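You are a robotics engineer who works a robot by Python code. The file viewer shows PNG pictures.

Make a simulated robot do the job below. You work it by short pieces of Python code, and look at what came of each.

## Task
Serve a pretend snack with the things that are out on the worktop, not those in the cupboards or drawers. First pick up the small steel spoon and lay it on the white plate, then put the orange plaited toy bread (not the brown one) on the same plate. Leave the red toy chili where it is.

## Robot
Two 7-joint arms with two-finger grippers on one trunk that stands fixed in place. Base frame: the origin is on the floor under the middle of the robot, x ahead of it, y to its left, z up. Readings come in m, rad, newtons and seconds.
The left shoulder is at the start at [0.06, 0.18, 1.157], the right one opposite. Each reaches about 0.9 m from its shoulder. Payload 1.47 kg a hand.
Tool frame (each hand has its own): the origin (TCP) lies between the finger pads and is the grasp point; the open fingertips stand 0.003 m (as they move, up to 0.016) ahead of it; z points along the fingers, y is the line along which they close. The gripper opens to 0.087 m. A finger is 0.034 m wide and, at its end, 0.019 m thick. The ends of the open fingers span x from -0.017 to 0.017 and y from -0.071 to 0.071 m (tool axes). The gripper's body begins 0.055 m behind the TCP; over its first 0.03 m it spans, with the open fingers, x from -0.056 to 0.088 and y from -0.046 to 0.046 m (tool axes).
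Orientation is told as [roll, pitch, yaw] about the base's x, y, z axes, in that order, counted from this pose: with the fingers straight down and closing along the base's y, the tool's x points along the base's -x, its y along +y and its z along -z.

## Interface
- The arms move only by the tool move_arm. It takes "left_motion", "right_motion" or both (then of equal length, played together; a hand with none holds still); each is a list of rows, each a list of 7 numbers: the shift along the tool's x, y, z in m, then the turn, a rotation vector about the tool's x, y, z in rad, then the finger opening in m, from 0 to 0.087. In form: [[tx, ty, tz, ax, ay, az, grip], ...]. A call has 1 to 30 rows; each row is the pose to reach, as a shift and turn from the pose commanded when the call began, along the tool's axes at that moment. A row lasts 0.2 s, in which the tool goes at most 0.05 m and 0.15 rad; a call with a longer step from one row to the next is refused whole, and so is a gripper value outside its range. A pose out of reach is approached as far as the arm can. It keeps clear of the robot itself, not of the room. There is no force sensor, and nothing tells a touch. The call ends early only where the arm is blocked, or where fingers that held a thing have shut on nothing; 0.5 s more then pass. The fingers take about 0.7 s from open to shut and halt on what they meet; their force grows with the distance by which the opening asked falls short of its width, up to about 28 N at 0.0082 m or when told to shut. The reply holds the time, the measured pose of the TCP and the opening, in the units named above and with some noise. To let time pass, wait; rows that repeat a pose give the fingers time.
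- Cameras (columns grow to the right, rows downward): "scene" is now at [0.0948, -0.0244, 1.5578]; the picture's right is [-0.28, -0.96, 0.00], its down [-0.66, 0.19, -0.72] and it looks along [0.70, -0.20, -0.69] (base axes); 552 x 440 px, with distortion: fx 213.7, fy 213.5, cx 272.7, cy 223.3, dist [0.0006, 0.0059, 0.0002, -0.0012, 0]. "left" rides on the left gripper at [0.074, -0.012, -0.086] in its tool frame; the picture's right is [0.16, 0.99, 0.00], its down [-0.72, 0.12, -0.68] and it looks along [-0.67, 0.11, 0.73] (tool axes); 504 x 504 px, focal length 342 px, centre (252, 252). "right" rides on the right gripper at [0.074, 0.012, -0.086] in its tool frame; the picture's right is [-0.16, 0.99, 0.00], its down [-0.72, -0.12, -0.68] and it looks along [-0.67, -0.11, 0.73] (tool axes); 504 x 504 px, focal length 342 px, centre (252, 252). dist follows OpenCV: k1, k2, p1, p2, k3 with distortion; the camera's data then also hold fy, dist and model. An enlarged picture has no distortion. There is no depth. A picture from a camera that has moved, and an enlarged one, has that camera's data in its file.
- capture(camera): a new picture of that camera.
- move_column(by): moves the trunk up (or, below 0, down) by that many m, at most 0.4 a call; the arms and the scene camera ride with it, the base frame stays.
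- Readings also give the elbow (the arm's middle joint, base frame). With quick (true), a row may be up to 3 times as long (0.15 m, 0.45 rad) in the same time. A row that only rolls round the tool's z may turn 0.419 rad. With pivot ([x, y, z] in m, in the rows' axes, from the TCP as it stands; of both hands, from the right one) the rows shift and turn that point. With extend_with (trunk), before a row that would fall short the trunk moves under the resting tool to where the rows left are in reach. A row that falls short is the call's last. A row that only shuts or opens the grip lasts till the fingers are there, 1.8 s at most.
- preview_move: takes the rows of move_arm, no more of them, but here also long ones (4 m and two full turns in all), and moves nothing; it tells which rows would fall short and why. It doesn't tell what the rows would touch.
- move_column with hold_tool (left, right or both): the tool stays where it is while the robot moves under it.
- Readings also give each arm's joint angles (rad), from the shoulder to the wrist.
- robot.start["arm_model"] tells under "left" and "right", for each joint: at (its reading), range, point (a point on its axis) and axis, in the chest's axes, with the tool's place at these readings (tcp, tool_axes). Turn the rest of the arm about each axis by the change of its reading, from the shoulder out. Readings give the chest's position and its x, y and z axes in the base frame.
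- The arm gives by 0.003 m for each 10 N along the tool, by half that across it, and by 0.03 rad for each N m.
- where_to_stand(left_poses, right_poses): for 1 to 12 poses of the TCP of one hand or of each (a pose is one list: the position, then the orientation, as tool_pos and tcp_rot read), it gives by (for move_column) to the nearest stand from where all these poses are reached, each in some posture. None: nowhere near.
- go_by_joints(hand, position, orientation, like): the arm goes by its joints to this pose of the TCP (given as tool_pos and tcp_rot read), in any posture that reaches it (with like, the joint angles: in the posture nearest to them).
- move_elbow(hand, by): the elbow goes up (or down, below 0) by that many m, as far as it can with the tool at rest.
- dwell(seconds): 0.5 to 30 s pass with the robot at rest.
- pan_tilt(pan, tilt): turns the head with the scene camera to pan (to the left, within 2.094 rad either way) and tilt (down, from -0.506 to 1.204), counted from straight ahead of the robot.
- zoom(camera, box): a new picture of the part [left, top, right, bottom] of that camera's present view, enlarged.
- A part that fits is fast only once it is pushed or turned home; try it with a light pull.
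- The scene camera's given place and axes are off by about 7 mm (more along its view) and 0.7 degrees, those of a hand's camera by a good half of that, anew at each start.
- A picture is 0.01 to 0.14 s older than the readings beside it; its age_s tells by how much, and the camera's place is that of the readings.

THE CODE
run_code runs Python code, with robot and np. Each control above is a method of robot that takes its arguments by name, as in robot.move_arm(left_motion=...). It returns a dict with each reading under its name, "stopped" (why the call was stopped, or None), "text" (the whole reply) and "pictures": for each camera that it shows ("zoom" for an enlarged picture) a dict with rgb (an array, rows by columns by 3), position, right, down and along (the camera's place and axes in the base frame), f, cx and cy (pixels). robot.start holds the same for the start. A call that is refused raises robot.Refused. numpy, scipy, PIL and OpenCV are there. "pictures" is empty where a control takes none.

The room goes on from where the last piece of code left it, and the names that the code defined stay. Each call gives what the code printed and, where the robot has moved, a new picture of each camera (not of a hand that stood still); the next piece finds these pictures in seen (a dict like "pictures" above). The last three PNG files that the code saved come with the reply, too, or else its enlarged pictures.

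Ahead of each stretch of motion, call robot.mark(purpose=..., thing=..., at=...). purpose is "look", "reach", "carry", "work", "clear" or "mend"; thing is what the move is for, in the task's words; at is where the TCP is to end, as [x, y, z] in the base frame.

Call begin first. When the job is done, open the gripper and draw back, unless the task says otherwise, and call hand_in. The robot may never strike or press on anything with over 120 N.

Request:
begin()

```text
The code runs in /workdir/runs/start0.
t: 0.0
left_tool_pos: [0.556, 0.0734, 1.1342]
left_tcp_rot: [0.0, 0.0, 0.001]
left_finger_gap: 0.0867
left_joint angles: [-0.295, 0.559, 0.019, 1.637, -0.389, 1.091, 0.518]
left_elbow: [0.2739, 0.2154, 1.4527]
right_tool_pos: [0.4719, -0.4604, 1.2264]
right_tcp_rot: [-0.001, -0.001, -0.001]
right_finger_gap: 0.0868
right_joint angles: [0.389, 0.201, -0.012, 1.504, -0.33, 1.309, -0.335]
right_elbow: [0.1602, -0.3367, 1.4716]
trunk travel left (down, up): [-0.157, 0.073]
chest position: [0.0299, -0.0002, 1.1585]
chest axes: [[1.0, 0.0, 0.0], [0.0, 1.0, 0.0], [0.0, 0.0, 1.0]]
head pan, tilt: [-0.281, 0.761]
at 0 s; pictures: scene, right, left
```

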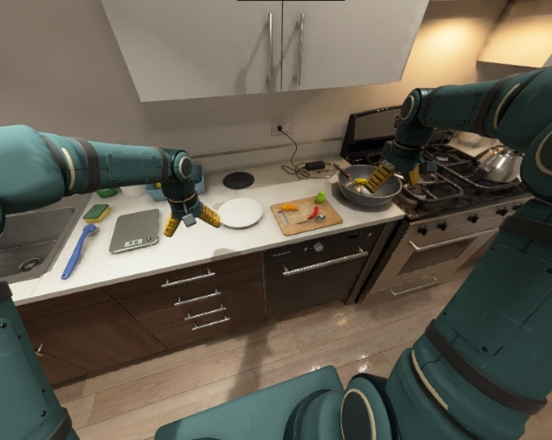

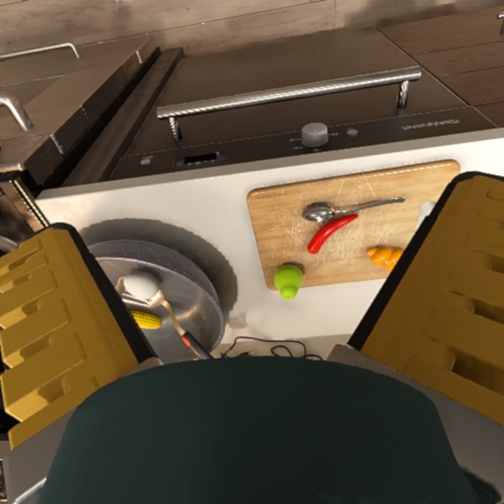

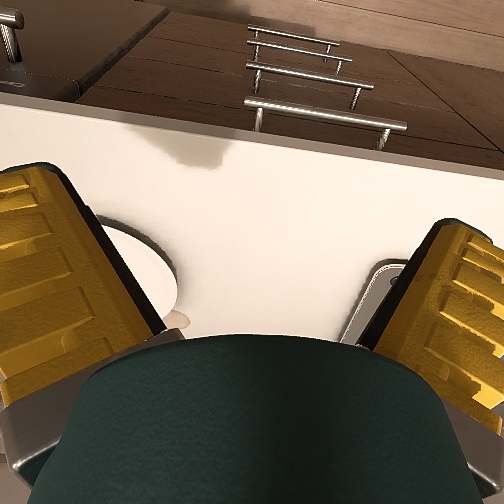

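```python
print(robot.start.keys())
for k,v in robot.start['pictures'].items():
    print(k,{a:(b if a!='rgb' else b.shape) for a,b in v.items()})
print(robot.start['arm_model'])
z1=robot.zoom(camera='scene',box=[260,175,360,255])
z2=robot.zoom(camera='right',box=[275,160,445,330])
z3=robot.zoom(camera='scene',box=[70,130,290,300])
print(z1['text'])
```

```text
dict_keys(['stopped', 'text', 't', 'left_tool_pos', 'left_tcp_rot', 'left_finger_gap', 'left_joint angles', 'left_elbow', 'right_tool_pos', 'right_tcp_rot', 'right_finger_gap', 'right_joint angles', 'right_elbow', 'trunk travel left (down, up)', 'chest position', 'chest axes', 'head pan, tilt', 'pictures', 'arm_model'])
scene {'position': array([ 0.0948, -0.0244,  1.5578]), 'right': array([-0.2767, -0.961 ,  0.    ]), 'down': array([-0.6632,  0.191 , -0.7237]), 'along': array([ 0.6954, -0.2002, -0.6901]), 'f': 213.7, 'cx': 272.7, 'cy': 223.3, 'fy': 213.5, 'dist': array([ 0.0006,  0.0059,  0.0002, -0.0012,  0.    ]), 'model': 'radial', 'age_s': 0.068, 'rgb': (440, 552, 3)}
right {'position': array([ 0.3995, -0.4467,  1.3131]), 'right': array([1.579e-01, 9.874e-01, 7.000e-04]), 'down': array([ 0.7242, -0.1163,  0.6798]), 'along': array([ 0.6713, -0.1069, -0.7335]), 'f': 342.1, 'cx': 252.0, 'cy': 252.0, 'age_s': 0.065, 'rgb': (504, 504, 3)}
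left {'position': array([0.4808, 0.0617, 1.2204]), 'right': array([-0.1582,  0.9874, -0.0012]), 'down': array([0.7232, 0.1166, 0.6807]), 'along': array([ 0.6722,  0.1068, -0.7326]), 'f': 342.1, 'cx': 252.0, 'cy': 252.0, 'age_s': 0.093, 'rgb': (504, 504, 3)}
{'left': {'at': [-0.29426, 0.55903, 0.02007, 1.6366, -0.38903, 1.09031, 0.51854], 'range': [[-2.25147, 2.25147], [-1.46608, 2.05949], [-2.56563, 2.56563], [0.03491, 2.56563], [-2.86234, 2.86234], [-2.00713, 2.00713], [-3.00197, 3.00197]], 'point': [[0.03, 0.1229, -0.1556], [0.03, 0.1797, 0.0], [0.0854, 0.1957, 0.0927], [0.245, 0.2168, 0.2938], [0.3488, 0.1739, 0.2749], [0.5248, 0.0735, 0.1693], [0.5248, 0.0735, 0.0993]], 'axis': [[0.0, 0.3429, 0.9394], [0.29, 0.899, -0.3282], [-0.5076, -0.1462, -0.8491], [0.3062, 0.8906, -0.3364], [-0.7703, 0.4394, 0.4622], [0.4955, 0.8686, 0.0], [-0.0001, 0.0001, 1.0]], 'slides': [False, False, False, False, False, False, False], 'tcp': [0.5248, 0.0735, -0.0231], 'tool_axes': [[-1.0, -0.0001, -0.0001], [-0.0001, 1.0, -0.0001], [0.0001, -0.0001, -1.0]]}, 'right': {'at': [0.38886, 0.20106, -0.01309, 1.50395, -0.32987, 1.30917, -0.3358], 'range': [[-2.25147, 2.25147], [-1.46608, 2.05949], [-2.56563, 2.56563], [0.03491, 2.56563], [-2.86234, 2.86234], [-2.00713, 2.00713], [-3.00197, 3.00197]], 'point': [[0.03, -0.1229, -0.1556], [0.03, -0.1797, 0.0], [0.0502, -0.2242, 0.0977], [0.1311, -0.3388, 0.3136], [0.2338, -0.3876, 0.3201], [0.4422, -0.4603, 0.261], [0.4422, -0.4603, 0.191]], 'axis': [[0.0, 0.3429, -0.9394], [0.3792, 0.8692, 0.3173], [0.1847, -0.4071, 0.8945], [0.391, 0.8655, 0.3132], [0.912, -0.3184, -0.2586], [0.3297, 0.9441, 0.0002], [0.0001, 0.0002, -1.0]], 'slides': [False, False, False, False, False, False, False], 'tcp': [0.4422, -0.4603, 0.0686], 'tool_axes': [[-1.0, 0.0001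, -0.0001], [0.0001, 1.0, 0.0002], [0.0001, 0.0002, -1.0]]}}
5.51 times; it has an f, cx and cy of its own
at 0 s; pictures: 002_zoom.png, 003_zoom.png, 004_zoom.png
```

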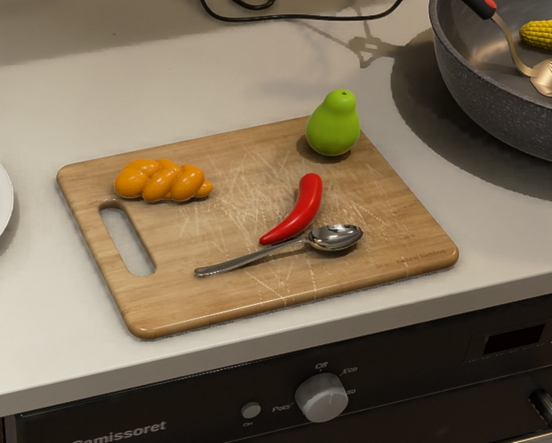

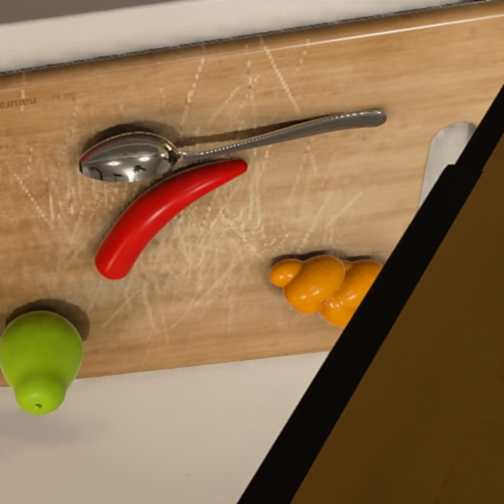

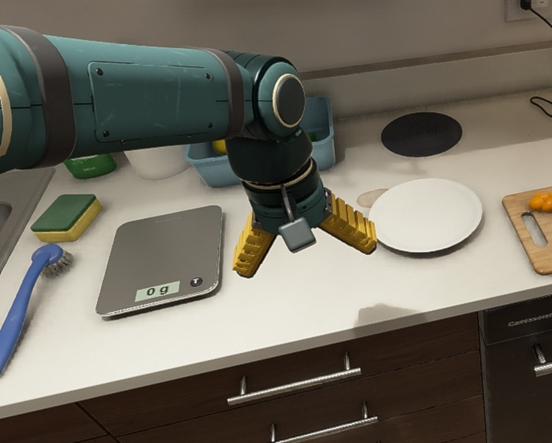

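```python
import cv2
from PIL import Image
from scipy.spatial.transform import Rotation as R
def ray(p,u,v):
    x=(u-p['cx'])/p['f']; y=(v-p['cy'])/p.get('fy',p['f'])
    if 'dist' in p and p['dist'] is not None:
        K=np.array([[p['f'],0,p['cx']],[0,p.get('fy',p['f']),p['cy']],[0,0,1]])
        x,y=cv2.undistortPoints(np.array([[[u,v]]],float),K,np.array(p['dist']))[0,0]
    d=np.array(p['along'])+x*np.array(p['right'])+y*np.array(p['down'])
    return np.array(p['position']),d/np.linalg.norm(d)
def onz(p,u,v,z):
    o,d=ray(p,u,v); return o+d*(z-o[2])/d[2]
def tri(*obs):
    A=np.zeros((3,3));b=np.zeros(3);rs=[]
    for p,u,v in obs:
        o,d=ray(p,u,v);M=np.eye(3)-np.outer(d,d);A+=M;b+=M@o;rs.append((o,M))
    x=np.linalg.solve(A,b)
    return x.round(4),[round(float(np.linalg.norm(M@(x-o))),4) for o,M in rs]
def proj(p,X):
    d=np.array(X)-p['position']; z=d@p['along']
    return np.array([p['cx']+p['f']*(d@p['right'])/z,p['cy']+p.get('fy',p['f'])*(d@p['down'])/z]).T
S1=z1['pictures']['zoom'];R1=z2['pictures']['zoom'];S2=z3['pictures']['zoom']
for n,a,b in [('handle end',(195,272),(386,117)),('bowl tip',(363,233),(80,164)),('chili tip',(260,242),(247,166)),('pear top',(345,93),(39,406)),('bread tip',(213,187),(270,273)),('neck',(306,238),(178,155)),('chili end',(312,175),(112,277))]:
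    print(n,tri((S1,*a),(R1,*b)))
z4=robot.zoom(camera='scene',box=[200,175,292,249])
z5=robot.zoom(camera='right',box=[325,165,415,255])
z6=robot.zoom(camera='scene',box=[325,140,425,220])
```

```text
handle end (array([ 0.6788, -0.2907,  0.9451]), [0.0018, 0.0018])
bowl tip (array([ 0.6741, -0.4243,  0.9559]), [0.0012, 0.0012])
chili tip (array([ 0.6947, -0.3495,  0.9468]), [0.0017, 0.0017])
pear top (array([ 0.7858, -0.4553,  1.0002]), [0.0037, 0.0037])
bread tip (array([ 0.7605, -0.3361,  0.951 ]), [0.0024, 0.0024])
neck (array([ 0.6801, -0.381 ,  0.9539]), [0.0032, 0.0032])
chili end (array([ 0.7431, -0.4133,  0.9595]), [0.0026, 0.0026])
at 0 s; pictures: 005_zoom.png, 006_zoom.png, 007_zoom.png
```

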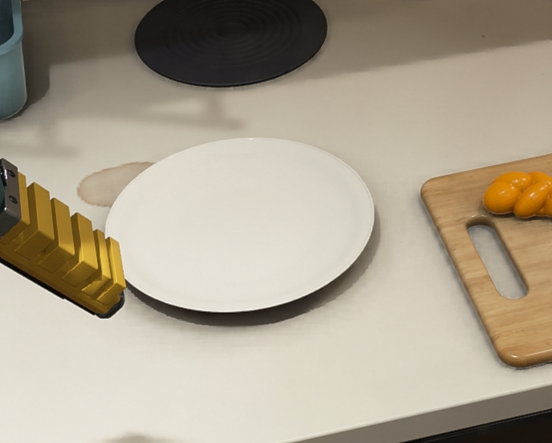

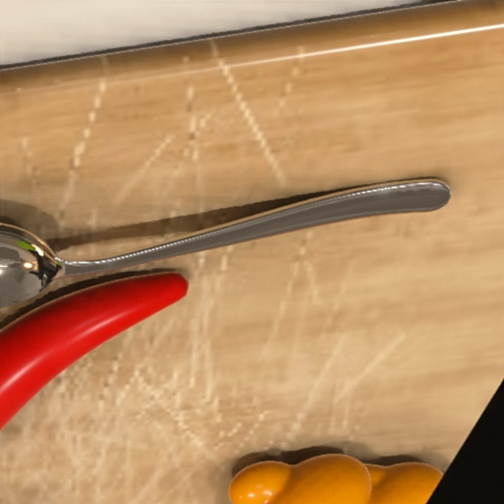

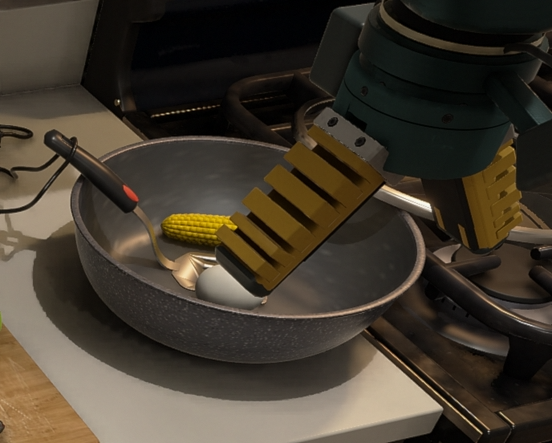

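```python
S4=z4['pictures']['zoom'];R5=z5['pictures']['zoom']
z7=robot.zoom(camera='right',box=[220,140,480,400])
z8=robot.zoom(camera='left',box=[70,190,230,350])
z9=robot.zoom(camera='scene',box=[130,150,222,224])
R7=z7['pictures']['zoom'];L8=z8['pictures']['zoom']
```

```text
at 0 s; pictures: 008_zoom.png, 009_zoom.png, 010_zoom.png
```

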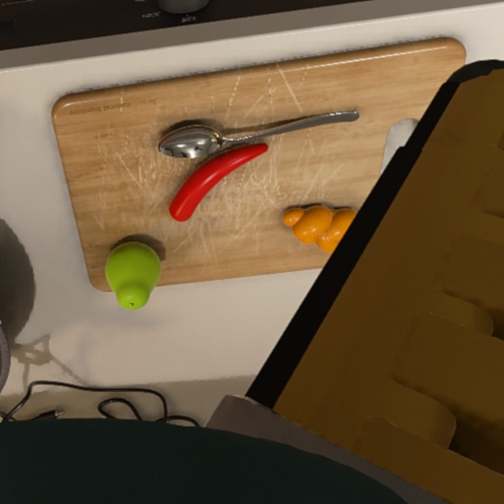

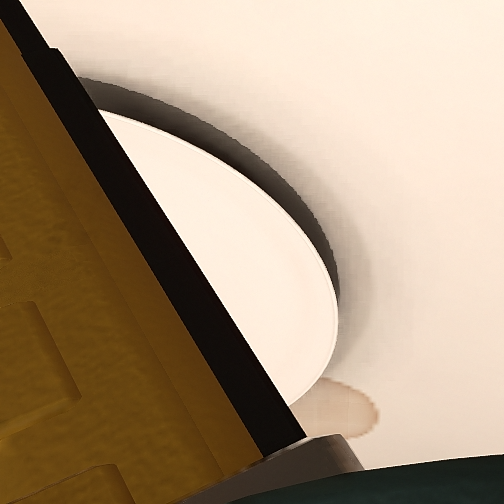

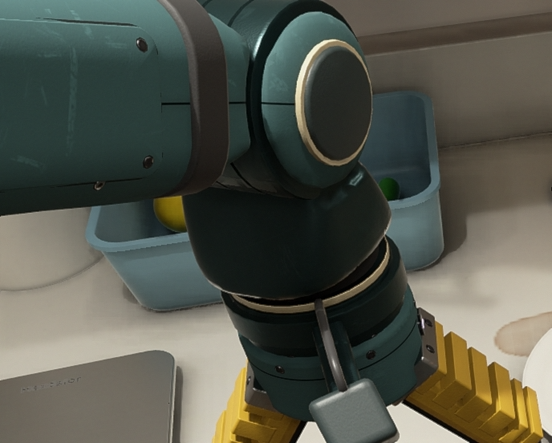

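```python
from scipy.optimize import least_squares
print('board near right',tri((S1,455,252),(R7,57,104)))
print('board near left',tri((S1,139,330),(R7,460,45)))
print('stain',tri((S4,77,193),(L8,379,413)))
rimS=[(106,222),(125,185),(170,154),(250,137),(310,147),(355,173),(374,212),(358,256),(310,293),(235,312),(175,307),(135,288)]
rimL=[(103,110),(180,137),(250,178),(300,225),(330,280),(337,320),(325,370),(295,402)]
def res(q):
    return [np.linalg.norm(onz(p,u,v,q[2])[:2]-q[:2])-q[3] for p,l in ((S4,rimS),(L8,rimL)) for u,v in l]
s=least_squares(res,[.76,-.08,.94,.09]);print('plate',s.x,np.abs(s.fun).max())
for n,uv in [('bread L',(114,184)),('bread R',(213,187)),('bread mid',(160,181)),('bread near',(160,203)),('bread far',(160,159))]:
    print(n,onz(S1,*uv,0.955).round(4))
for uv in [(57,170),(135,335),(460,255)]: print('board',onz(S1,*uv,0.942).round(4))
R0=np.diag([-1.,1,-1])
def rot(rpy): return R.from_euler('xyz',rpy).as_matrix()@R0
def rpy(M): return R.from_matrix(M@R0.T).as_euler('xyz')
for yaw in (np.pi/2,-np.pi/2):
  for pos in ([0.678,-0.322,0.958],[0.77,-0.29,0.96],[0.73,-0.08,0.96],[0.79,-0.08,0.96]):
    for t in (0,0.25,0.45):
        M=R.from_euler('y',-t).as_matrix()@rot([0,0,yaw])
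        r=robot.where_to_stand(right_poses=[list(pos)+list(rpy(M))])
        print(round(yaw,2),pos,t,r['text'][:150])
```

```text
board near right (array([ 0.6381, -0.4861,  0.9494]), [0.004, 0.004])
board near left (array([ 0.6392, -0.2336,  0.9391]), [0.0017, 0.0017])
stain (array([0.9834, 0.0342, 0.8694]), [0.0018, 0.0018])
plate [ 0.84521309 -0.0847522   0.925336    0.10346492] 0.006318379828031573
bread L [ 0.7852 -0.2599  0.955 ]
bread R [ 0.7598 -0.3347  0.955 ]
bread mid [ 0.7786 -0.2966  0.955 ]
bread near [ 0.7529 -0.2876  0.955 ]
bread far [ 0.8054 -0.3059  0.955 ]
board [ 0.8305 -0.2251  0.942 ]
board [ 0.635  -0.2283  0.942 ]
board [ 0.6457 -0.4938  0.942 ]
1.57 [0.678, -0.322, 0.958] 0 by: 0.0
1.57 [0.678, -0.322, 0.958] 0.25 by: 0.0
1.57 [0.678, -0.322, 0.958] 0.45 by: 0.0
1.57 [0.77, -0.29, 0.96] 0 by: None
1.57 [0.77, -0.29, 0.96] 0.25 by: None
1.57 [0.77, -0.29, 0.96] 0.45 by: 0.0
1.57 [0.73, -0.08, 0.96] 0 by: None
1.57 [0.73, -0.08, 0.96] 0.25 by: 0.0
1.57 [0.73, -0.08, 0.96] 0.45 by: 0.0
1.57 [0.79, -0.08, 0.96] 0 by: None
1.57 [0.79, -0.08, 0.96] 0.25 by: None
1.57 [0.79, -0.08, 0.96] 0.45 by: 0.0
-1.57 [0.678, -0.322, 0.958] 0 by: 0.0
-1.57 [0.678, -0.322, 0.958] 0.25 by: 0.0
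-1.57 [0.678, -0.322, 0.958] 0.45 by: 0.0
-1.57 [0.77, -0.29, 0.96] 0 by: None
-1.57 [0.77, -0.29, 0.96] 0.25 by: None
-1.57 [0.77, -0.29, 0.96] 0.45 by: 0.0
-1.57 [0.73, -0.08, 0.96] 0 by: None
-1.57 [0.73, -0.08, 0.96] 0.25 by: 0.0
-1.57 [0.73, -0.08, 0.96] 0.45 by: 0.0
-1.57 [0.79, -0.08, 0.96] 0 by: None
-1.57 [0.79, -0.08, 0.96] 0.25 by: None
-1.57 [0.79, -0.08, 0.96] 0.45 by: 0.0
at 0 s; pictures: scene
```

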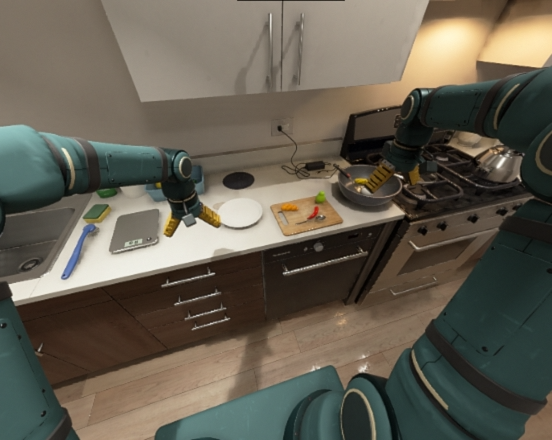

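```python
def res2(q,z): return [np.linalg.norm(onz(S4,u,v,z)[:2]-q[:2])-q[2] for u,v in rimS]
for z in (0.94,0.95): 
    s=least_squares(res2,[.8,-.08,.09],args=(z,));print(z,s.x,np.abs(s.fun).max())
cmd={'p':np.array([0.4721,-0.4605,1.2268]),'M':rot([0,0,0]),'g':0.087}
def row(p,M,g):
    return list(cmd['M'].T@(np.array(p)-cmd['p']))+list(R.from_matrix(cmd['M'].T@M).as_rotvec())+[float(g)]
def Rz(a): return R.from_euler('z',a).as_matrix()
def Ry(a): return R.from_euler('y',a).as_matrix()
def Rx(a): return R.from_euler('x',a).as_matrix()
def spoonM(yaw,t): return rot([0,0,yaw])@Ry(t)   # fingers lean toward tool +x, camera on the upper side
print(spoonM(np.pi/2,0.3).round(2))
for t in (0.15,0.25,0.35):
  for yaw in (2.6,3.0):
    rows=[row([0.678,-0.322,1.04],spoonM(np.pi/2,t),.03),row([0.678,-0.322,0.96],spoonM(np.pi/2,t),.03),row([0.70,-0.2,1.03],spoonM(2.2,t),.03)]
    rows+=[row([x,-0.055,0.96],spoonM(yaw,t),.03) for x in np.arange(0.74,0.84,0.01)]
    r=robot.preview_move(right_motion=rows);print(t,yaw,r['text'])
```

```text
0.94 [ 0.83115313 -0.08470392  0.09958417] 0.0011059686899687893
0.95 [ 0.81923418 -0.08372781  0.09797225] 0.001088066591436218
[[-0.   -1.   -0.  ]
 [-0.96  0.   -0.3 ]
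 [ 0.3   0.   -0.96]]
0.15 2.6 right hand would fall short: row 8, 9, 10, 11, 12, 13 (row 8: the arm is stretched; short by 0.005 m and 0.0 rad; no clear posture reaches the last pose from here; with extend_with the robot looks for a place from which the rows are in reach)
0.15 3.0 right hand would fall short: row 9, 10, 11, 12, 13 (row 9: the arm is stretched; short by 0.01 m and 0.0 rad; no clear posture reaches the last pose from here; with extend_with the robot looks for a place from which the rows are in reach)
0.25 2.6 right hand would fall short: row 10, 11, 12, 13 (row 10: the arm is stretched; short by 0.012 m and 0.0 rad; no clear posture reaches the last pose from here; with extend_with the robot looks for a place from which the rows are in reach)
0.25 3.0 right hand would fall short: row 11, 12, 13 (row 11: the arm is stretched; short by 0.013 m and 0.0 rad; no clear posture reaches the last pose from here; with extend_with the robot looks for a place from which the rows are in reach)
0.35 2.6 right hand would fall short: row 11, 12, 13 (row 11: the arm is stretched; short by 0.008 m and 0.0 rad; no clear posture reaches the last pose from here; it does with the tool turned by [0.105, -0.489, 0.122] rad about the base axes; with extend_with the robot looks for a place from which the rows are in reach)
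0.35 3.0 right hand would fall short: row 12, 13 (row 12: the arm is stretched; short by 0.004 m and 0.0 rad; no clear posture reaches the last pose from here; it does with the tool turned by [0.297, -0.419, 0.122] rad about the base axes; with extend_with the robot looks for a place from which the rows are in reach)
at 0 s; pictures: scene
```

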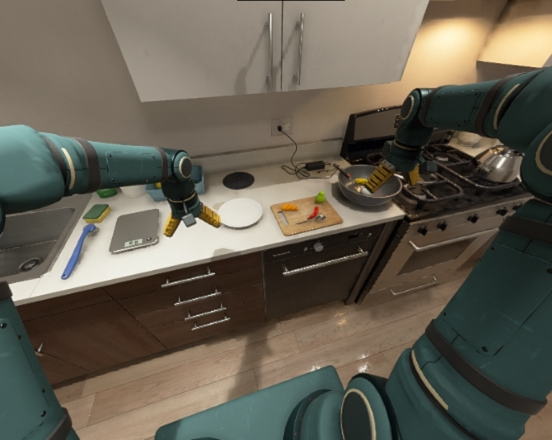

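```python
from scipy.interpolate import PchipInterpolator
def plan(wps,vp=0.042,vr=0.135,ramp=2.5,nmin=3):
    # wps: list of (p,M,g); smooth path through them, eased at both ends
    P=[np.r_[np.zeros(6),cmd['g']]]+[np.array(row(*w)) for w in wps]
    P=np.array(P)
    d=[max(np.linalg.norm(b[:3]-a[:3])/vp,np.linalg.norm(b[3:6]-a[3:6])/vr,1e-3) for a,b in zip(P[:-1],P[1:])]
    s=np.r_[0,np.cumsum(d)]
    f=PchipInterpolator(s,P); ss=np.linspace(0,s[-1],800); Q=f(ss)
    dd=np.maximum(np.linalg.norm(np.diff(Q[:,:3],axis=0),axis=1)/vp,np.linalg.norm(np.diff(Q[:,3:6],axis=0),axis=1)/vr)+1e-9
    L=np.r_[0,np.cumsum(dd)]
    n=max(nmin,1)
    while True:
        k=np.arange(n)+0.5
        v=np.minimum(1,np.minimum((k+0.2)/ramp,(n-k+0.2)/ramp))
        if v.sum()>=L[-1]: break
        n+=1
    u=np.cumsum(v)/v.sum()*L[-1]
    rows=f(np.interp(u,L,ss)); rows[-1]=P[-1]; rows[:,6]=np.clip(rows[:,6],0,0.087)
    return rows.tolist()
def show(r):
    print('stopped',r['stopped'],'t',r['t'],'pos',r['right_tool_pos'],'rot',r['right_tcp_rot'],'gap',r['right_finger_gap'],'q',r['right_joint angles'],'elbow',r['right_elbow'],'chest',r['chest position'])
    print(' cmd',cmd['p'].round(4),rpy(cmd['M']).round(3))
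def run(rows):
    r=robot.move_arm(right_motion=rows)
    e=np.array(rows[-1]); cmd['p']=cmd['p']+cmd['M']@e[:3]; cmd['M']=cmd['M']@R.from_rotvec(e[3:6]).as_matrix(); cmd['g']=e[6]
    show(r); return r
rows=plan([([0.678,-0.310,1.03],spoonM(np.pi/2,0.18),0.03)])
pv=robot.preview_move(right_motion=rows)['text'];print(len(rows),pv)
if 'fall short' not in pv:
    robot.mark(purpose='reach',thing='small steel spoon',at=[0.678,-0.322,0.96])
    r=run(rows)
```

```text
14 every row is in reach
stopped None t 3.5 pos [0.6788, -0.3095, 1.0297] rot [-0.002, 0.175, 1.57] gap 0.0316 q [0.208, 0.883, 0.185, 1.148, -0.735, 1.176, -1.351] elbow [0.3589, -0.3029, 1.3264] chest [0.0299, -0.0002, 1.1585]
 cmd [ 0.678 -0.31   1.03 ] [-0.     0.18   1.571]
at 3 s; pictures: scene, right
```

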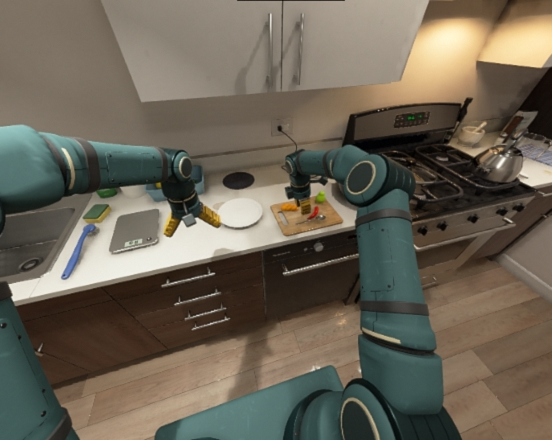

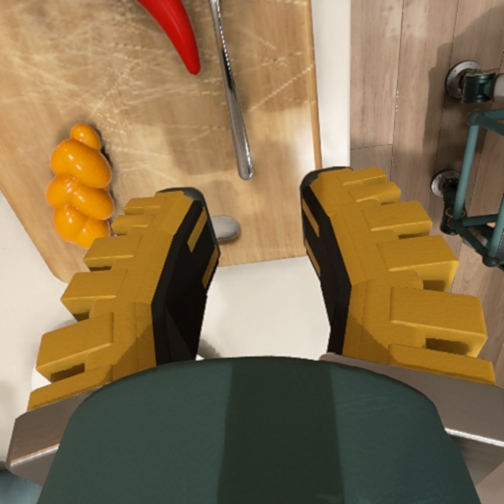

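```python
H1=seen['right']
a=robot.zoom(camera='right',box=[130,0,340,210]);H1a=a['pictures']['zoom']
a=robot.zoom(camera='right',box=[0,100,180,280]);H1b=a['pictures']['zoom']
a=robot.zoom(camera='scene',box=[262,170,354,244]);S5=a['pictures']['zoom']
print(H1a['position'],H1a['along'])
```

```text
[ 0.669  -0.3659  1.1289] [ 0.1094  0.5323 -0.8394]
at 3 s; pictures: 046_zoom.png, 047_zoom.png, 048_zoom.png
```

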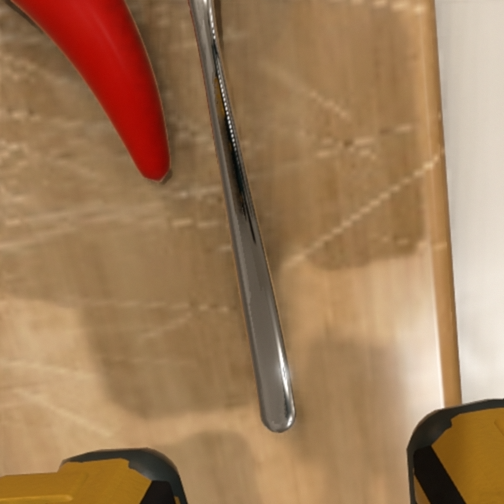

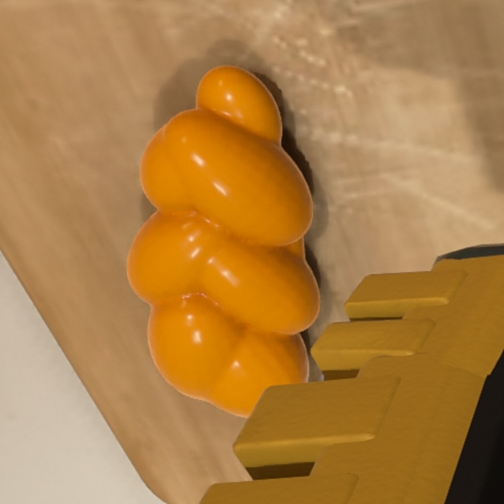

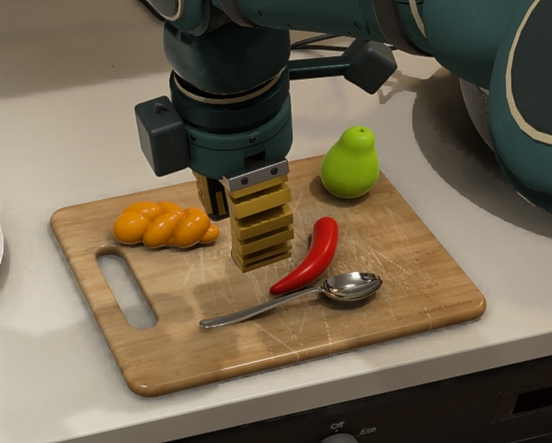

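```python
print('handle end',tri((R5,450,193),(H1a,279,432)),tri((S5,200,324),(H1a,279,432)))
print('chili tip',tri((R5,187,287),(H1a,156,179)),tri((S5,270,291),(H1a,156,179)))
def ortho(p,z,x0,x1,y0,y1,s=0.0004):
    xs=np.arange(x1,x0,-s);ys=np.arange(y1,y0,-s)
    X,Y=np.meshgrid(xs,ys,indexing='ij');P=np.stack([X,Y,np.full_like(X,z)],-1).reshape(-1,3)
    uv=proj(p,P).reshape(len(xs),len(ys),2).astype(np.float32)
    return cv2.remap(np.ascontiguousarray(p['rgb']),uv[...,0],uv[...,1],cv2.INTER_CUBIC)
box=(0.62,0.82,-0.42,-0.22)
ims=[ortho(p,0.942,*box) for p in (R1,H1,S1)]
Image.fromarray(np.hstack(ims)).save('o1.png')
box=(0.63,0.75,-0.39,-0.27)
ims=[ortho(p,0.942,*box,s=0.00024) for p in (R5,H1a,S5)]
Image.fromarray(np.hstack(ims)).save('o2.png')
```

```text
handle end (array([ 0.6905, -0.2868,  0.9259]), [0.0033, 0.0033]) (array([ 0.6895, -0.2944,  0.9367]), [0.0, 0.0])
chili tip (array([ 0.7055, -0.3495,  0.9326]), [0.0034, 0.0034]) (array([ 0.7052, -0.3534,  0.9394]), [0.0002, 0.0002])
at 3 s; pictures: o1.png, o2.png
```

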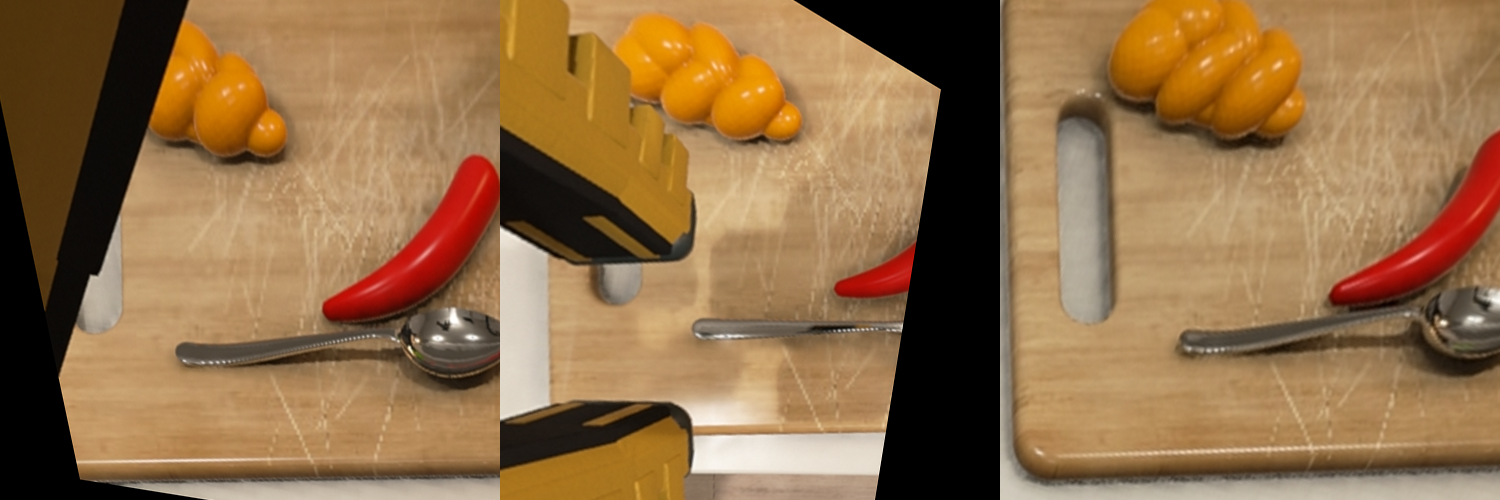

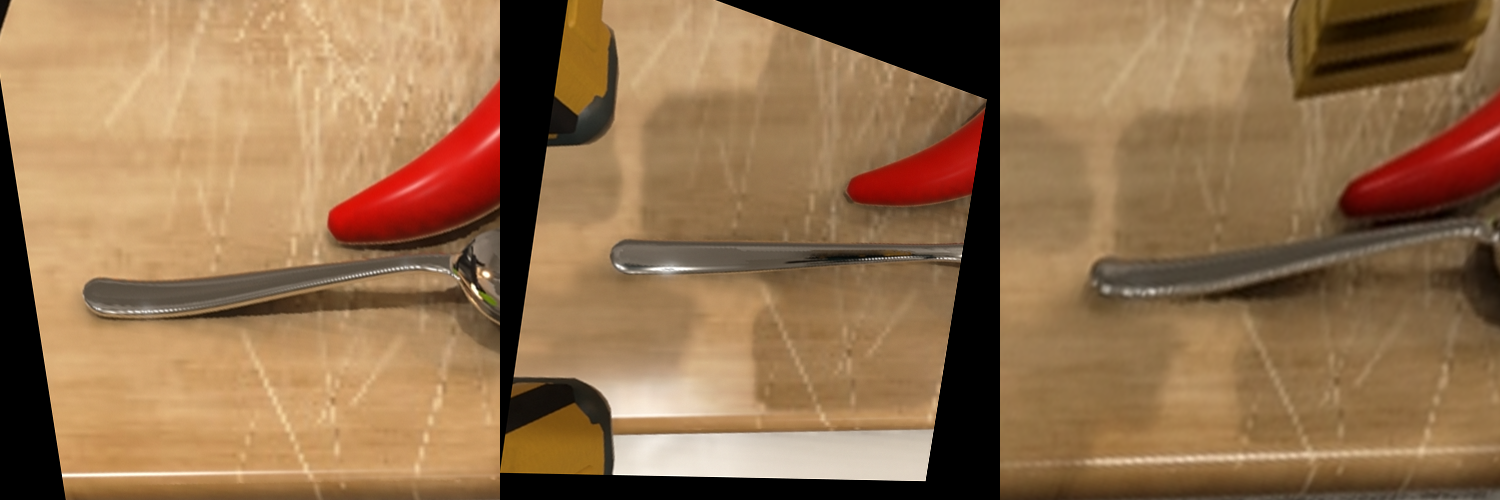

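```python
def hp(im):
    g=im[...,2].astype(np.float32)+im[...,1]; g=np.log(g+5)
    return cv2.GaussianBlur(g,(0,0),1.6)-cv2.GaussianBlur(g,(0,0),6)
def woodmask(im):
    f=im.astype(float)+1; rg=f[...,1]/f[...,0]; rb=f[...,2]/f[...,0]
    m=(rg>0.66)&(rg<0.9)&(rb>0.36)&(rb<0.75)&(f[...,0]>95)
    return cv2.erode(m.astype(np.uint8),np.ones((13,13),np.uint8))
def matches(A,B,z,box,s=0.0003,w=24,sr=55,step=20,th=0.6):
    a=ortho(A,z,*box,s=s);b=ortho(B,z,*box,s=s);ma=woodmask(a);mb=woodmask(b)
    ha=np.clip(hp(a),-.05,.08)*ma;hb=np.clip(hp(b),-.05,.08)*mb;out=[]
    for i in range(w+sr,a.shape[0]-w-sr,step):
        for j in range(w+sr,a.shape[1]-w-sr,step):
            if ma[i-w:i+w+1,j-w:j+w+1].mean()<0.97: continue
            c=cv2.matchTemplate(hb[i-w-sr:i+w+sr+1,j-w-sr:j+w+sr+1],ha[i-w:i+w+1,j-w:j+w+1],cv2.TM_CCOEFF_NORMED)
            k,l=np.unravel_index(c.argmax(),c.shape)
            if c[k,l]<th or min(k,l)<1 or max(k,l)>2*sr-1: continue
            dk=0.5*(c[k-1,l]-c[k+1,l])/(c[k-1,l]-2*c[k,l]+c[k+1,l]);dl=0.5*(c[k,l-1]-c[k,l+1])/(c[k,l-1]-2*c[k,l]+c[k,l+1])
            Pa=np.array([box[1]-i*s,box[3]-j*s,z]);Pb=Pa-np.array([(k+dk-sr)*s,(l+dl-sr)*s,0])
            out.append((Pa,Pb,c[k,l]))
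    pa=np.array([o[0] for o in out]);pb=np.array([o[1] for o in out])
    T,inl=cv2.estimateAffine2D(pa[:,:2]*1000,pb[:,:2]*1000,ransacReprojThreshold=0.6);inl=inl[:,0]>0
    print(len(out),inl.sum(),T[:,:2].round(4).tolist(),(pb-pa)[inl].mean(0).round(4),pa[inl].min(0),pa[inl].max(0))
    return proj(A,pa[inl]),proj(B,pb[inl])
box=(0.61,0.85,-0.52,-0.22)
m1=matches(H1,R1,0.94,box);m2=matches(H1,S5,0.94,box);m3=matches(R7,S1,0.94,box)
a=robot.zoom(camera='right',box=[110,150,250,290]);F1=a['pictures']['zoom']
a=robot.zoom(camera='right',box=[280,140,420,280]);F2=a['pictures']['zoom']
Image.fromarray(np.hstack([F1['rgb'],F2['rgb']])).save('f.png')
Image.fromarray(S5['rgb'][140:300,170:330]).resize((800,800),Image.BICUBIC).save('fs.png')
```

```text
198 188 [[1.0287, 0.0061], [0.0023, 1.0369]] [-0.0087  0.0052  0.    ] [ 0.6583 -0.3817  0.94  ] [ 0.8143 -0.2677  0.94  ]
189 131 [[1.0547, -0.013], [0.0126, 1.0559]] [-0.0037  0.0047  0.    ] [ 0.6583 -0.3757  0.94  ] [ 0.8263 -0.2497  0.94  ]
584 491 [[1.0273, -0.0196], [0.0075, 1.0224]] [ 0.008  -0.0025  0.    ] [ 0.6463 -0.4777  0.94  ] [ 0.8203 -0.2797  0.94  ]
at 3 s; pictures: f.png, fs.png
```

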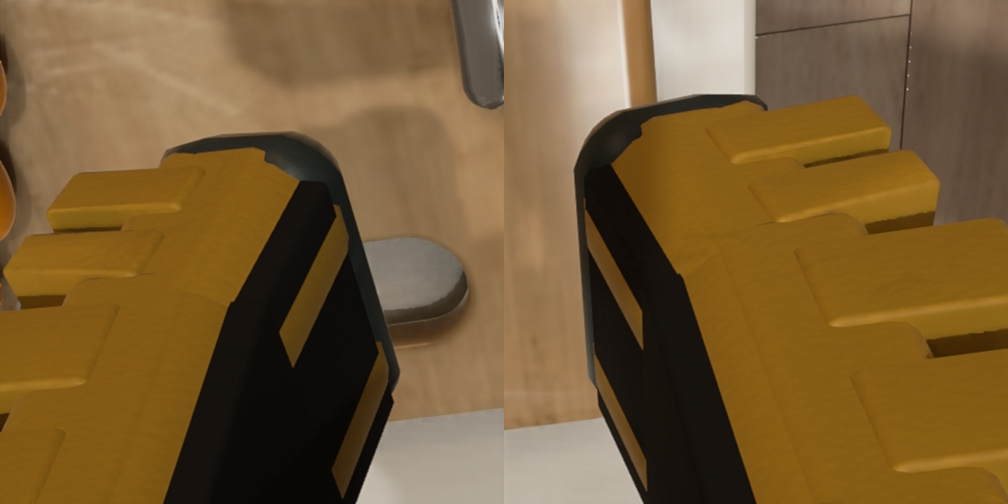

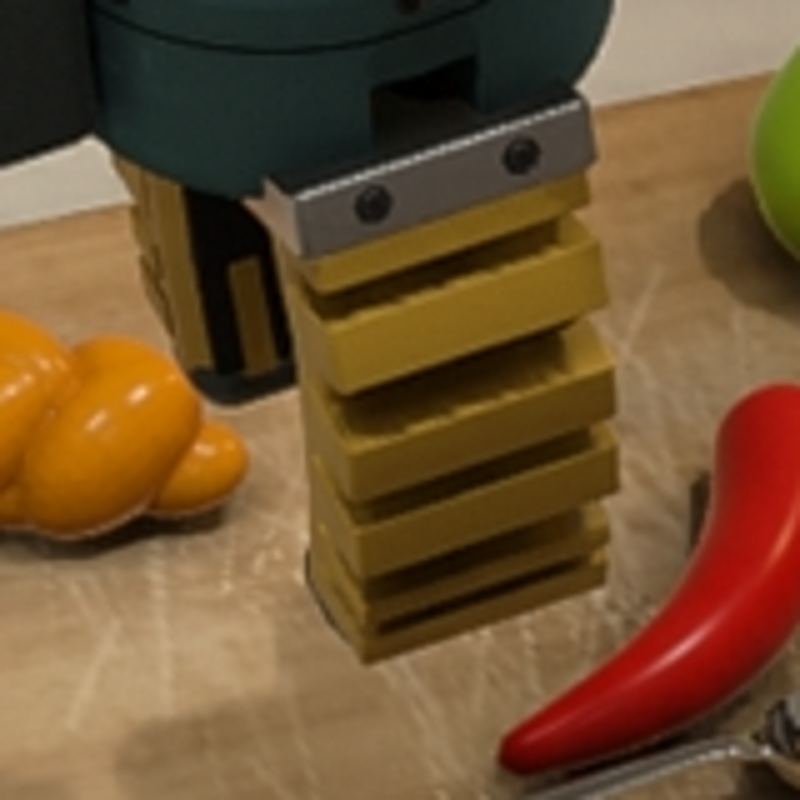

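```python
def corr(p,e,M):
    q=dict(p);dR=R.from_rotvec(M@e[3:6]).as_matrix()
    q['position']=p['position']+M@e[:3]
    for k in ('right','down','along'): q[k]=dR@p[k]
    return q
def onzv(p,uv,z):
    uv=np.atleast_2d(uv).astype(float)
    d=p['along']+((uv[:,:1]-p['cx'])/p['f'])*p['right']+((uv[:,1:]-p['cy'])/p.get('fy',p['f']))*p['down']
    return p['position']+d*((z-p['position'][2])/d[:,2:])
for p in (H1,H1a,H1b,F1,F2,R1,R5,R7,S1,S5): print(p['position'],p['along'],p['right'],p['cx'],p['cy'],p['f'])
M1=rot(r['right_tcp_rot']);p1=np.array(r['right_tool_pos']);M0=rot([0,0,0]);I=np.eye(3)
print('cam in tool',M1.T@(H1['position']-p1),M1.T@H1['along'])
def fs(u,v): return np.array([170+(u+.5)/5-.5,140+(v+.5)/5-.5])
def resid(q,fing=True):
    z=q[0];eh=q[1:7];es=q[7:13];o=[]
    h=corr(H1,eh,M1)
    for (A,B,m) in ((h,corr(R1,eh,M0),m1),(h,corr(S5,es,I),m2),(corr(R7,eh,M0),corr(S1,es,I),m3)):
        d=(onzv(A,m[0],z)-onzv(B,m[1],z))[:,:2]
        o+=list((d-d.mean(0)).ravel()/0.0002*np.sqrt(20/len(d)))+list(d.mean(0)/0.0008)
    o+=list(eh[:3]/0.003)+list(eh[3:]/0.005)+list(es[:3]/0.006)+list(es[3:]/0.009)
    f1=corr(F1,eh,M1);f2=corr(F2,eh,M1);s5=corr(S5,es,I)
    W=lambda x,y,z:p1+M1@np.array([x,y,z])
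    a=q[13:16];b=q[16:19];c=q[19:22];w=1/2.0 if fing else 1e-4
    for X,cam,uv in ((W(a[0],-a[1],a[2]),f1,(280,333)),(W(*a),f2,(137,311)),(W(-a[0],-a[1],a[2]),f1,(343,497)),(W(-a[0],a[1],a[2]),f2,(143,489)),
                     (W(b[0],-b[1],b[2]),f1,(293,366)),(W(*b),f2,(139,349)),(W(-b[0],-b[1],b[2]),f1,(333,471)),(W(-b[0],b[1],b[2]),f2,(142,461)),
                     (W(c[0],-c[1],c[2]),f1,(301,181)),(W(*c),f2,(108,164)),
                     (W(-a[0],-a[1],a[2]),s5,fs(230,262)),(W(-b[0],-b[1],b[2]),s5,fs(258,258))):
        o+=list((proj(cam,X)-uv)*w)
    return np.array(o)
q0=np.r_[0.93,np.zeros(12),.012,.016,-.005,.006,.016,-.005,.017,.018,.01]
for fing in (False,True):
    s=least_squares(resid,q0,args=(fing,),x_scale=0.003);cov=np.linalg.pinv(s.jac.T@s.jac)
    print(fing,s.cost,s.x.round(4),np.sqrt(np.diag(cov))[:7].round(4))
q=s.x;zb=q[0];eh=q[1:7];es=q[7:13]
c=lambda p:corr(p,eh,M1)
print('handle end',tri((corr(R5,eh,M0),450,193),(c(H1a),279,432),(corr(S5,es,I),200,324)))
print('chili tip',tri((corr(R5,eh,M0),187,287),(c(H1a),156,179),(corr(S5,es,I),270,291)))
```

```text
[ 0.669  -0.3659  1.1289] [ 0.1094  0.5323 -0.8394] [-0.9871  0.1568 -0.0293] 252.0 252.0 342.1
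[ 0.669  -0.3659  1.1289] [ 0.1094  0.5323 -0.8394] [-0.9871  0.1568 -0.0293] 292.8 604.8 821.0
[ 0.669  -0.3659  1.1289] [ 0.1094  0.5323 -0.8394] [-0.9871  0.1568 -0.0293] 705.6 425.6 957.8
[ 0.669  -0.3659  1.1289] [ 0.1094  0.5323 -0.8394] [-0.9871  0.1568 -0.0293] 511.2 367.2 1231.4
[ 0.669  -0.3659  1.1289] [ 0.1094  0.5323 -0.8394] [-0.9871  0.1568 -0.0293] -100.8 403.2 1231.4
[ 0.3995 -0.4467  1.3131] [ 0.6713 -0.1069 -0.7335] [1.579e-01 9.874e-01 7.000e-04] -68.2 272.8 1014.1
[ 0.3995 -0.4467  1.3131] [ 0.6713 -0.1069 -0.7335] [1.579e-01 9.874e-01 7.000e-04] -408.8 487.2 1915.6
[ 0.3995 -0.4467  1.3131] [ 0.6713 -0.1069 -0.7335] [1.579e-01 9.874e-01 7.000e-04] 62.0 217.1 663.1
[ 0.0948 -0.0244  1.5578] [ 0.6954 -0.2002 -0.6901] [-0.2767 -0.961   0.    ] 69.9 267.2 1178.2
[ 0.0948 -0.0244  1.5578] [ 0.6955 -0.2002 -0.6901] [-0.2767 -0.961   0.    ] 64.6 318.8 1277.5
cam in tool [ 0.07281777  0.00957934 -0.08788315] [-0.67040193 -0.10750809  0.73410304]
False 24.56545862343783 [ 9.278e-01 -1.700e-03 -8.000e-04 -2.000e-04  8.800e-03 -5.700e-03
 -4.000e-04  9.000e-04  6.700e-03 -6.000e-04  5.400e-03  4.000e-04
 -6.100e-03  1.010e-02  1.830e-02 -1.520e-02  6.400e-03  1.830e-02
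 -1.520e-02  2.200e-02  1.540e-02 -1.250e-02] [0.0028 0.0009 0.0009 0.0027 0.0011 0.0009 0.0039]
True 29.99220356429857 [ 9.316e-01 -1.100e-03  1.300e-03 -3.000e-03  1.010e-02 -5.200e-03
  2.800e-03  2.100e-03  6.900e-03  4.000e-04  5.100e-03 -0.000e+00
 -8.700e-03  1.010e-02  1.870e-02 -1.700e-02  6.400e-03  1.860e-02
 -1.710e-02  1.270e-02  1.850e-02  3.000e-04] [0.0024 0.0006 0.0002 0.0025 0.0009 0.0008 0.0022]
handle end (array([ 0.6904, -0.2896,  0.9347]), [0.0006, 0.0005, 0.0005])
chili tip (array([ 0.7072, -0.35  ,  0.9361]), [0.0007, 0.0002, 0.0007])
at 3 s; pictures: none, as the robot has not moved
```

```python
CA=np.array([[-0.158,0.9874,0.0],[-0.7238,-0.1158,-0.6802],[-0.6717,-0.1075,0.733]]).T
u_,_,vt=np.linalg.svd(CA);CA=u_@vt
def toolpose(p):
    C=np.stack([p['right'],p['down'],p['along']],1);u_,_,vt=np.linalg.svd(C@CA.T);M=u_@vt
    return p['position']-M@np.array([0.074,0.012,-0.086]),M
for i in range(3):
    a=robot.capture(camera='right');print(a.get('right_tool_pos'),a.get('right_tcp_rot'),a['pictures']['right']['position'])
p1,M1=toolpose(H1);print(p1,rpy(M1),toolpose(R1)[0],rpy(toolpose(R1)[1]))
s=least_squares(resid,q0,args=(True,),x_scale=0.003);cov=np.linalg.pinv(s.jac.T@s.jac)
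print(s.cost,s.x.round(4).tolist(),np.sqrt(np.diag(cov))[:7].round(4))
q=s.x;zb=q[0];eh=q[1:7];es=q[7:13]
def ch(p): return corr(p,eh,toolpose(p)[1])
def cs(p): return corr(p,es,I)
def sym(A,a,B,b):
    pp,MM=toolpose(A)
    f=lambda X:np.r_[proj(ch(A),pp+MM@(X*[1,-1,1]))-a,proj(ch(B),pp+MM@X)-b]
    s=least_squares(f,[.01,.02,0]);return s.x.round(4),np.abs(s.fun).max().round(1)
for n,a,b in [('rib out',(48,213),(386,128)),('rib in',(183,197),(225,152)),('kink',(232,302),(178,275)),('teal tip',(295,132),(108,115)),('teal outer',(168,150),(252,96)),('teal far',(399,372),(85,372))]: print(n,sym(F1,a,F2,b))
H0=robot.start['pictures']['right']
print('open tip',sym(H0,(66,223),H0,(463,172)))
for uv in ((220,404),(297,385),(190,372)):
    o,d=ray(cs(S5),*fs(*uv));o=M1.T@(o-p1);d=M1.T@d
    print([ (o+d*(y-o[1])/d[1]).round(4) for y in (-0.016,-0.0185)])
print('handle end',tri((ch(R5),450,193),(ch(H1a),279,432),(cs(S5),200,324)))
print('chili tip',tri((ch(R5),187,287),(ch(H1a),156,179),(cs(S5),270,291)))
```

```text
None None [ 0.669  -0.3659  1.1289]
None None [ 0.669  -0.3659  1.1289]
None None [ 0.669  -0.3659  1.1289]
[ 0.68122145 -0.30817735  1.03125405] [-1.55227872e-03  1.76624214e-01  1.56927260e+00] [ 0.4734544  -0.45862712  1.22705066] [7.85591920e-04 5.39955495e-04 7.18136201e-05]
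26.452781712960643 [0.9271, -0.0013, -0.0012, 0.0003, 0.0082, -0.0061, 0.0015, 0.0011, 0.0074, -0.0002, 0.0058, 0.0005, -0.008, 0.0103, 0.0189, -0.0112, 0.0065, 0.0188, -0.0113, 0.0127, 0.0188, 0.0064] [0.0024 0.0006 0.0002 0.0025 0.0009 0.0008 0.0022]
rib out (array([0.0149, 0.041 , 0.0031]), np.float64(2.7))
rib in (array([0.0157, 0.0278, 0.0015]), np.float64(2.9))
kink (array([ 0.0129,  0.0221, -0.0103]), np.float64(2.5))
teal tip (array([0.0147, 0.0194, 0.0113]), np.float64(2.7))
teal outer (array([0.014 , 0.0321, 0.0123]), np.float64(2.8))
teal far (array([-0.0123,  0.0154,  0.0072]), np.float64(1.1))
open tip (array([0.0115, 0.0635, 0.0047]), np.float64(0.5))
[array([-0.015 , -0.016 ,  0.0094]), array([-0.0143, -0.0185,  0.0118])]
[array([-0.0042, -0.016 ,  0.0106]), array([-0.0034, -0.0185,  0.013 ])]
[array([-0.0185, -0.016 ,  0.0021]), array([-0.0178, -0.0185,  0.0045])]
handle end (array([ 0.6926, -0.2897,  0.9299]), [0.0004, 0.0006, 0.0004])
chili tip (array([ 0.7096, -0.3504,  0.931 ]), [0.0004, 0.0002, 0.0005])
at 3 s; pictures: none, as the robot has not moved
```

```python
def onx(p,u,v,x):
    o,d=ray(p,u,v);return o+d*(x-o[0])/d[0]
print('axis',[onz(ch(H1a),u,v,z).round(4) for u,v,z in ((277,410,.930),(255,290,.933),(228,150,.937),(204,10,.940))])
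print('width',np.linalg.norm(onz(ch(H1a),240,292,.933)-onz(ch(H1a),272,288,.933)))
for uv in ((435,196),(390,197),(340,205),(290,217),(240,231),(190,246),(140,260),(90,268),(65,268)): print(onx(ch(R5),*uv,0.692).round(4))
print('bowl tip',tri((cs(S5),382,282),(ch(R1),80,164)))
for z in (0.925,0.93,0.935,0.94):
    f=lambda q:[np.linalg.norm(onz(cs(S4),u,v,z)[:2]-q[:2])-q[2] for u,v in rimS]
    print('plate',z,least_squares(f,[.8,-.08,.09]).x.round(4))
box=(0.62,0.96,-0.44,0.06)
Image.fromarray(ortho(cs(robot.zoom(camera='scene',box=[205,160,335,264])['pictures']['zoom']),0.927,*box,s=0.0005)).save('o1.png')
box=(0.75,0.87,-0.36,-0.24)
Image.fromarray(np.hstack([ortho(p,0.94,*box,s=0.00024) for p in (ch(R1),ch(H1b),cs(S5))])).save('o2.png')
```

```text
axis [array([ 0.6926, -0.2952,  0.93  ]), array([ 0.6925, -0.3249,  0.933 ]), array([ 0.6925, -0.3536,  0.937 ]), array([ 0.692 , -0.3769,  0.94  ])]
width 0.007391929554162555
[ 0.692  -0.2933  0.9305]
[ 0.692  -0.3031  0.9287]
[ 0.692  -0.315   0.9294]
[ 0.692  -0.3272  0.9317]
[ 0.692  -0.3397  0.9347]
[ 0.692  -0.3521  0.9381]
[ 0.692  -0.3645  0.9411]
[ 0.692  -0.3764  0.9419]
[ 0.692  -0.382   0.9407]
bowl tip (array([ 0.6898, -0.4284,  0.9375]), [0.0013, 0.0013])
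plate 0.925 [ 0.8482 -0.0809  0.1018]
plate 0.93 [ 0.8423 -0.0804  0.101 ]
plate 0.935 [ 0.8363 -0.0799  0.1002]
plate 0.94 [ 0.8304 -0.0794  0.0994]
at 3 s; pictures: o1.png, o2.png
```

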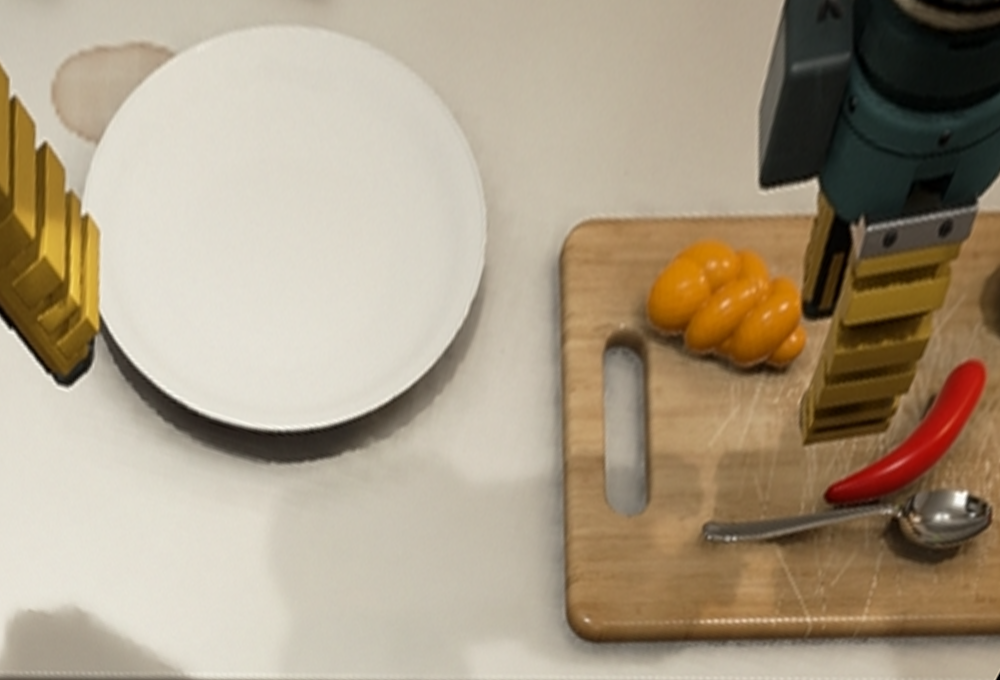

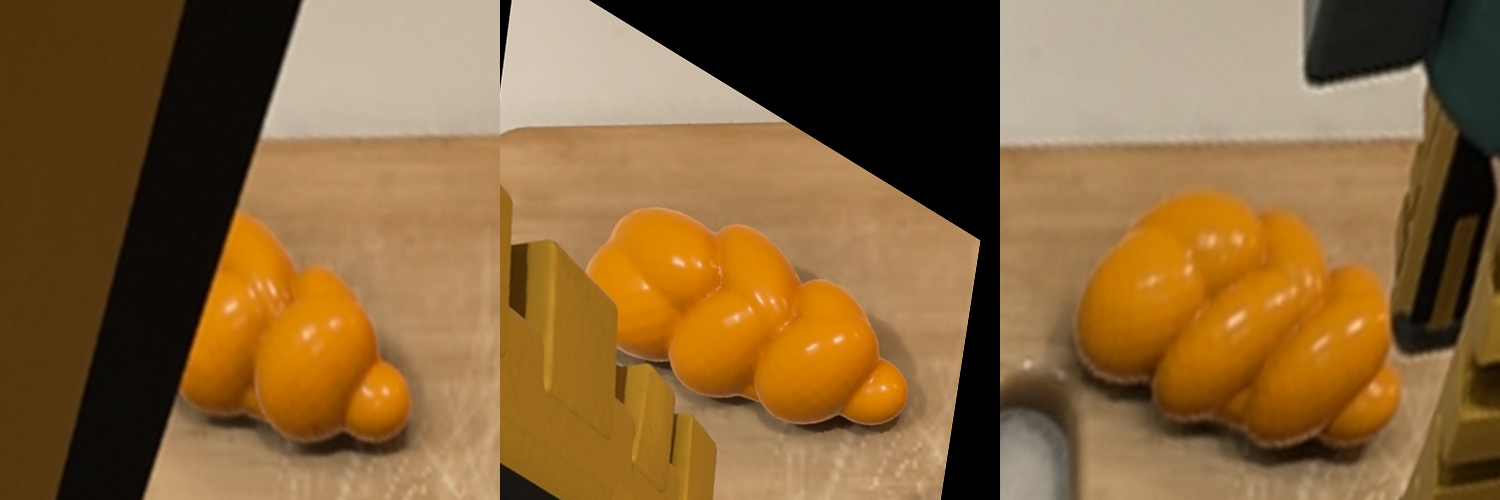

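```python
bias=np.array([0.0026,0.0016,0.0012])
tgt=np.array([0.6925,-0.3278,0.9450])-bias
Mg=spoonM(np.pi/2,0.14)
rows=plan([(tgt+[-0.001,0.003,0.035],Mg,0.024),(tgt,Mg,0.024)],vp=0.022)
print(len(rows))
robot.mark(purpose='reach',thing='small steel spoon',at=tgt.tolist())
r=run(rows)
H2=r['pictures']['right'];print(toolpose(H2)[0],rpy(toolpose(H2)[1]))
H2a=robot.zoom(camera='right',box=[130,80,370,320])['pictures']['zoom']
S6=robot.zoom(camera='scene',box=[270,188,340,244])['pictures']['zoom']
```

```text
7
stopped None t 5.3 pos [0.6892, -0.3298, 0.9429] rot [-0.003, 0.141, 1.57] gap 0.0263 q [0.278, 1.037, 0.171, 1.061, -0.733, 1.072, -1.398] elbow [0.3816, -0.3168, 1.2705] chest [0.0298, -0.0002, 1.1585]
 cmd [ 0.6899 -0.3294  0.9438] [0.    0.14  1.571]
Traceback (most recent call last):
  File "code13", line 9, in <module>
    H2=r['pictures']['right'];print(toolpose(H2)[0],rpy(toolpose(H2)[1]))
       ~~~~~~~~~~~~~^^^^^^^^^
KeyError: 'right'
at 5 s; pictures: scene, right
```

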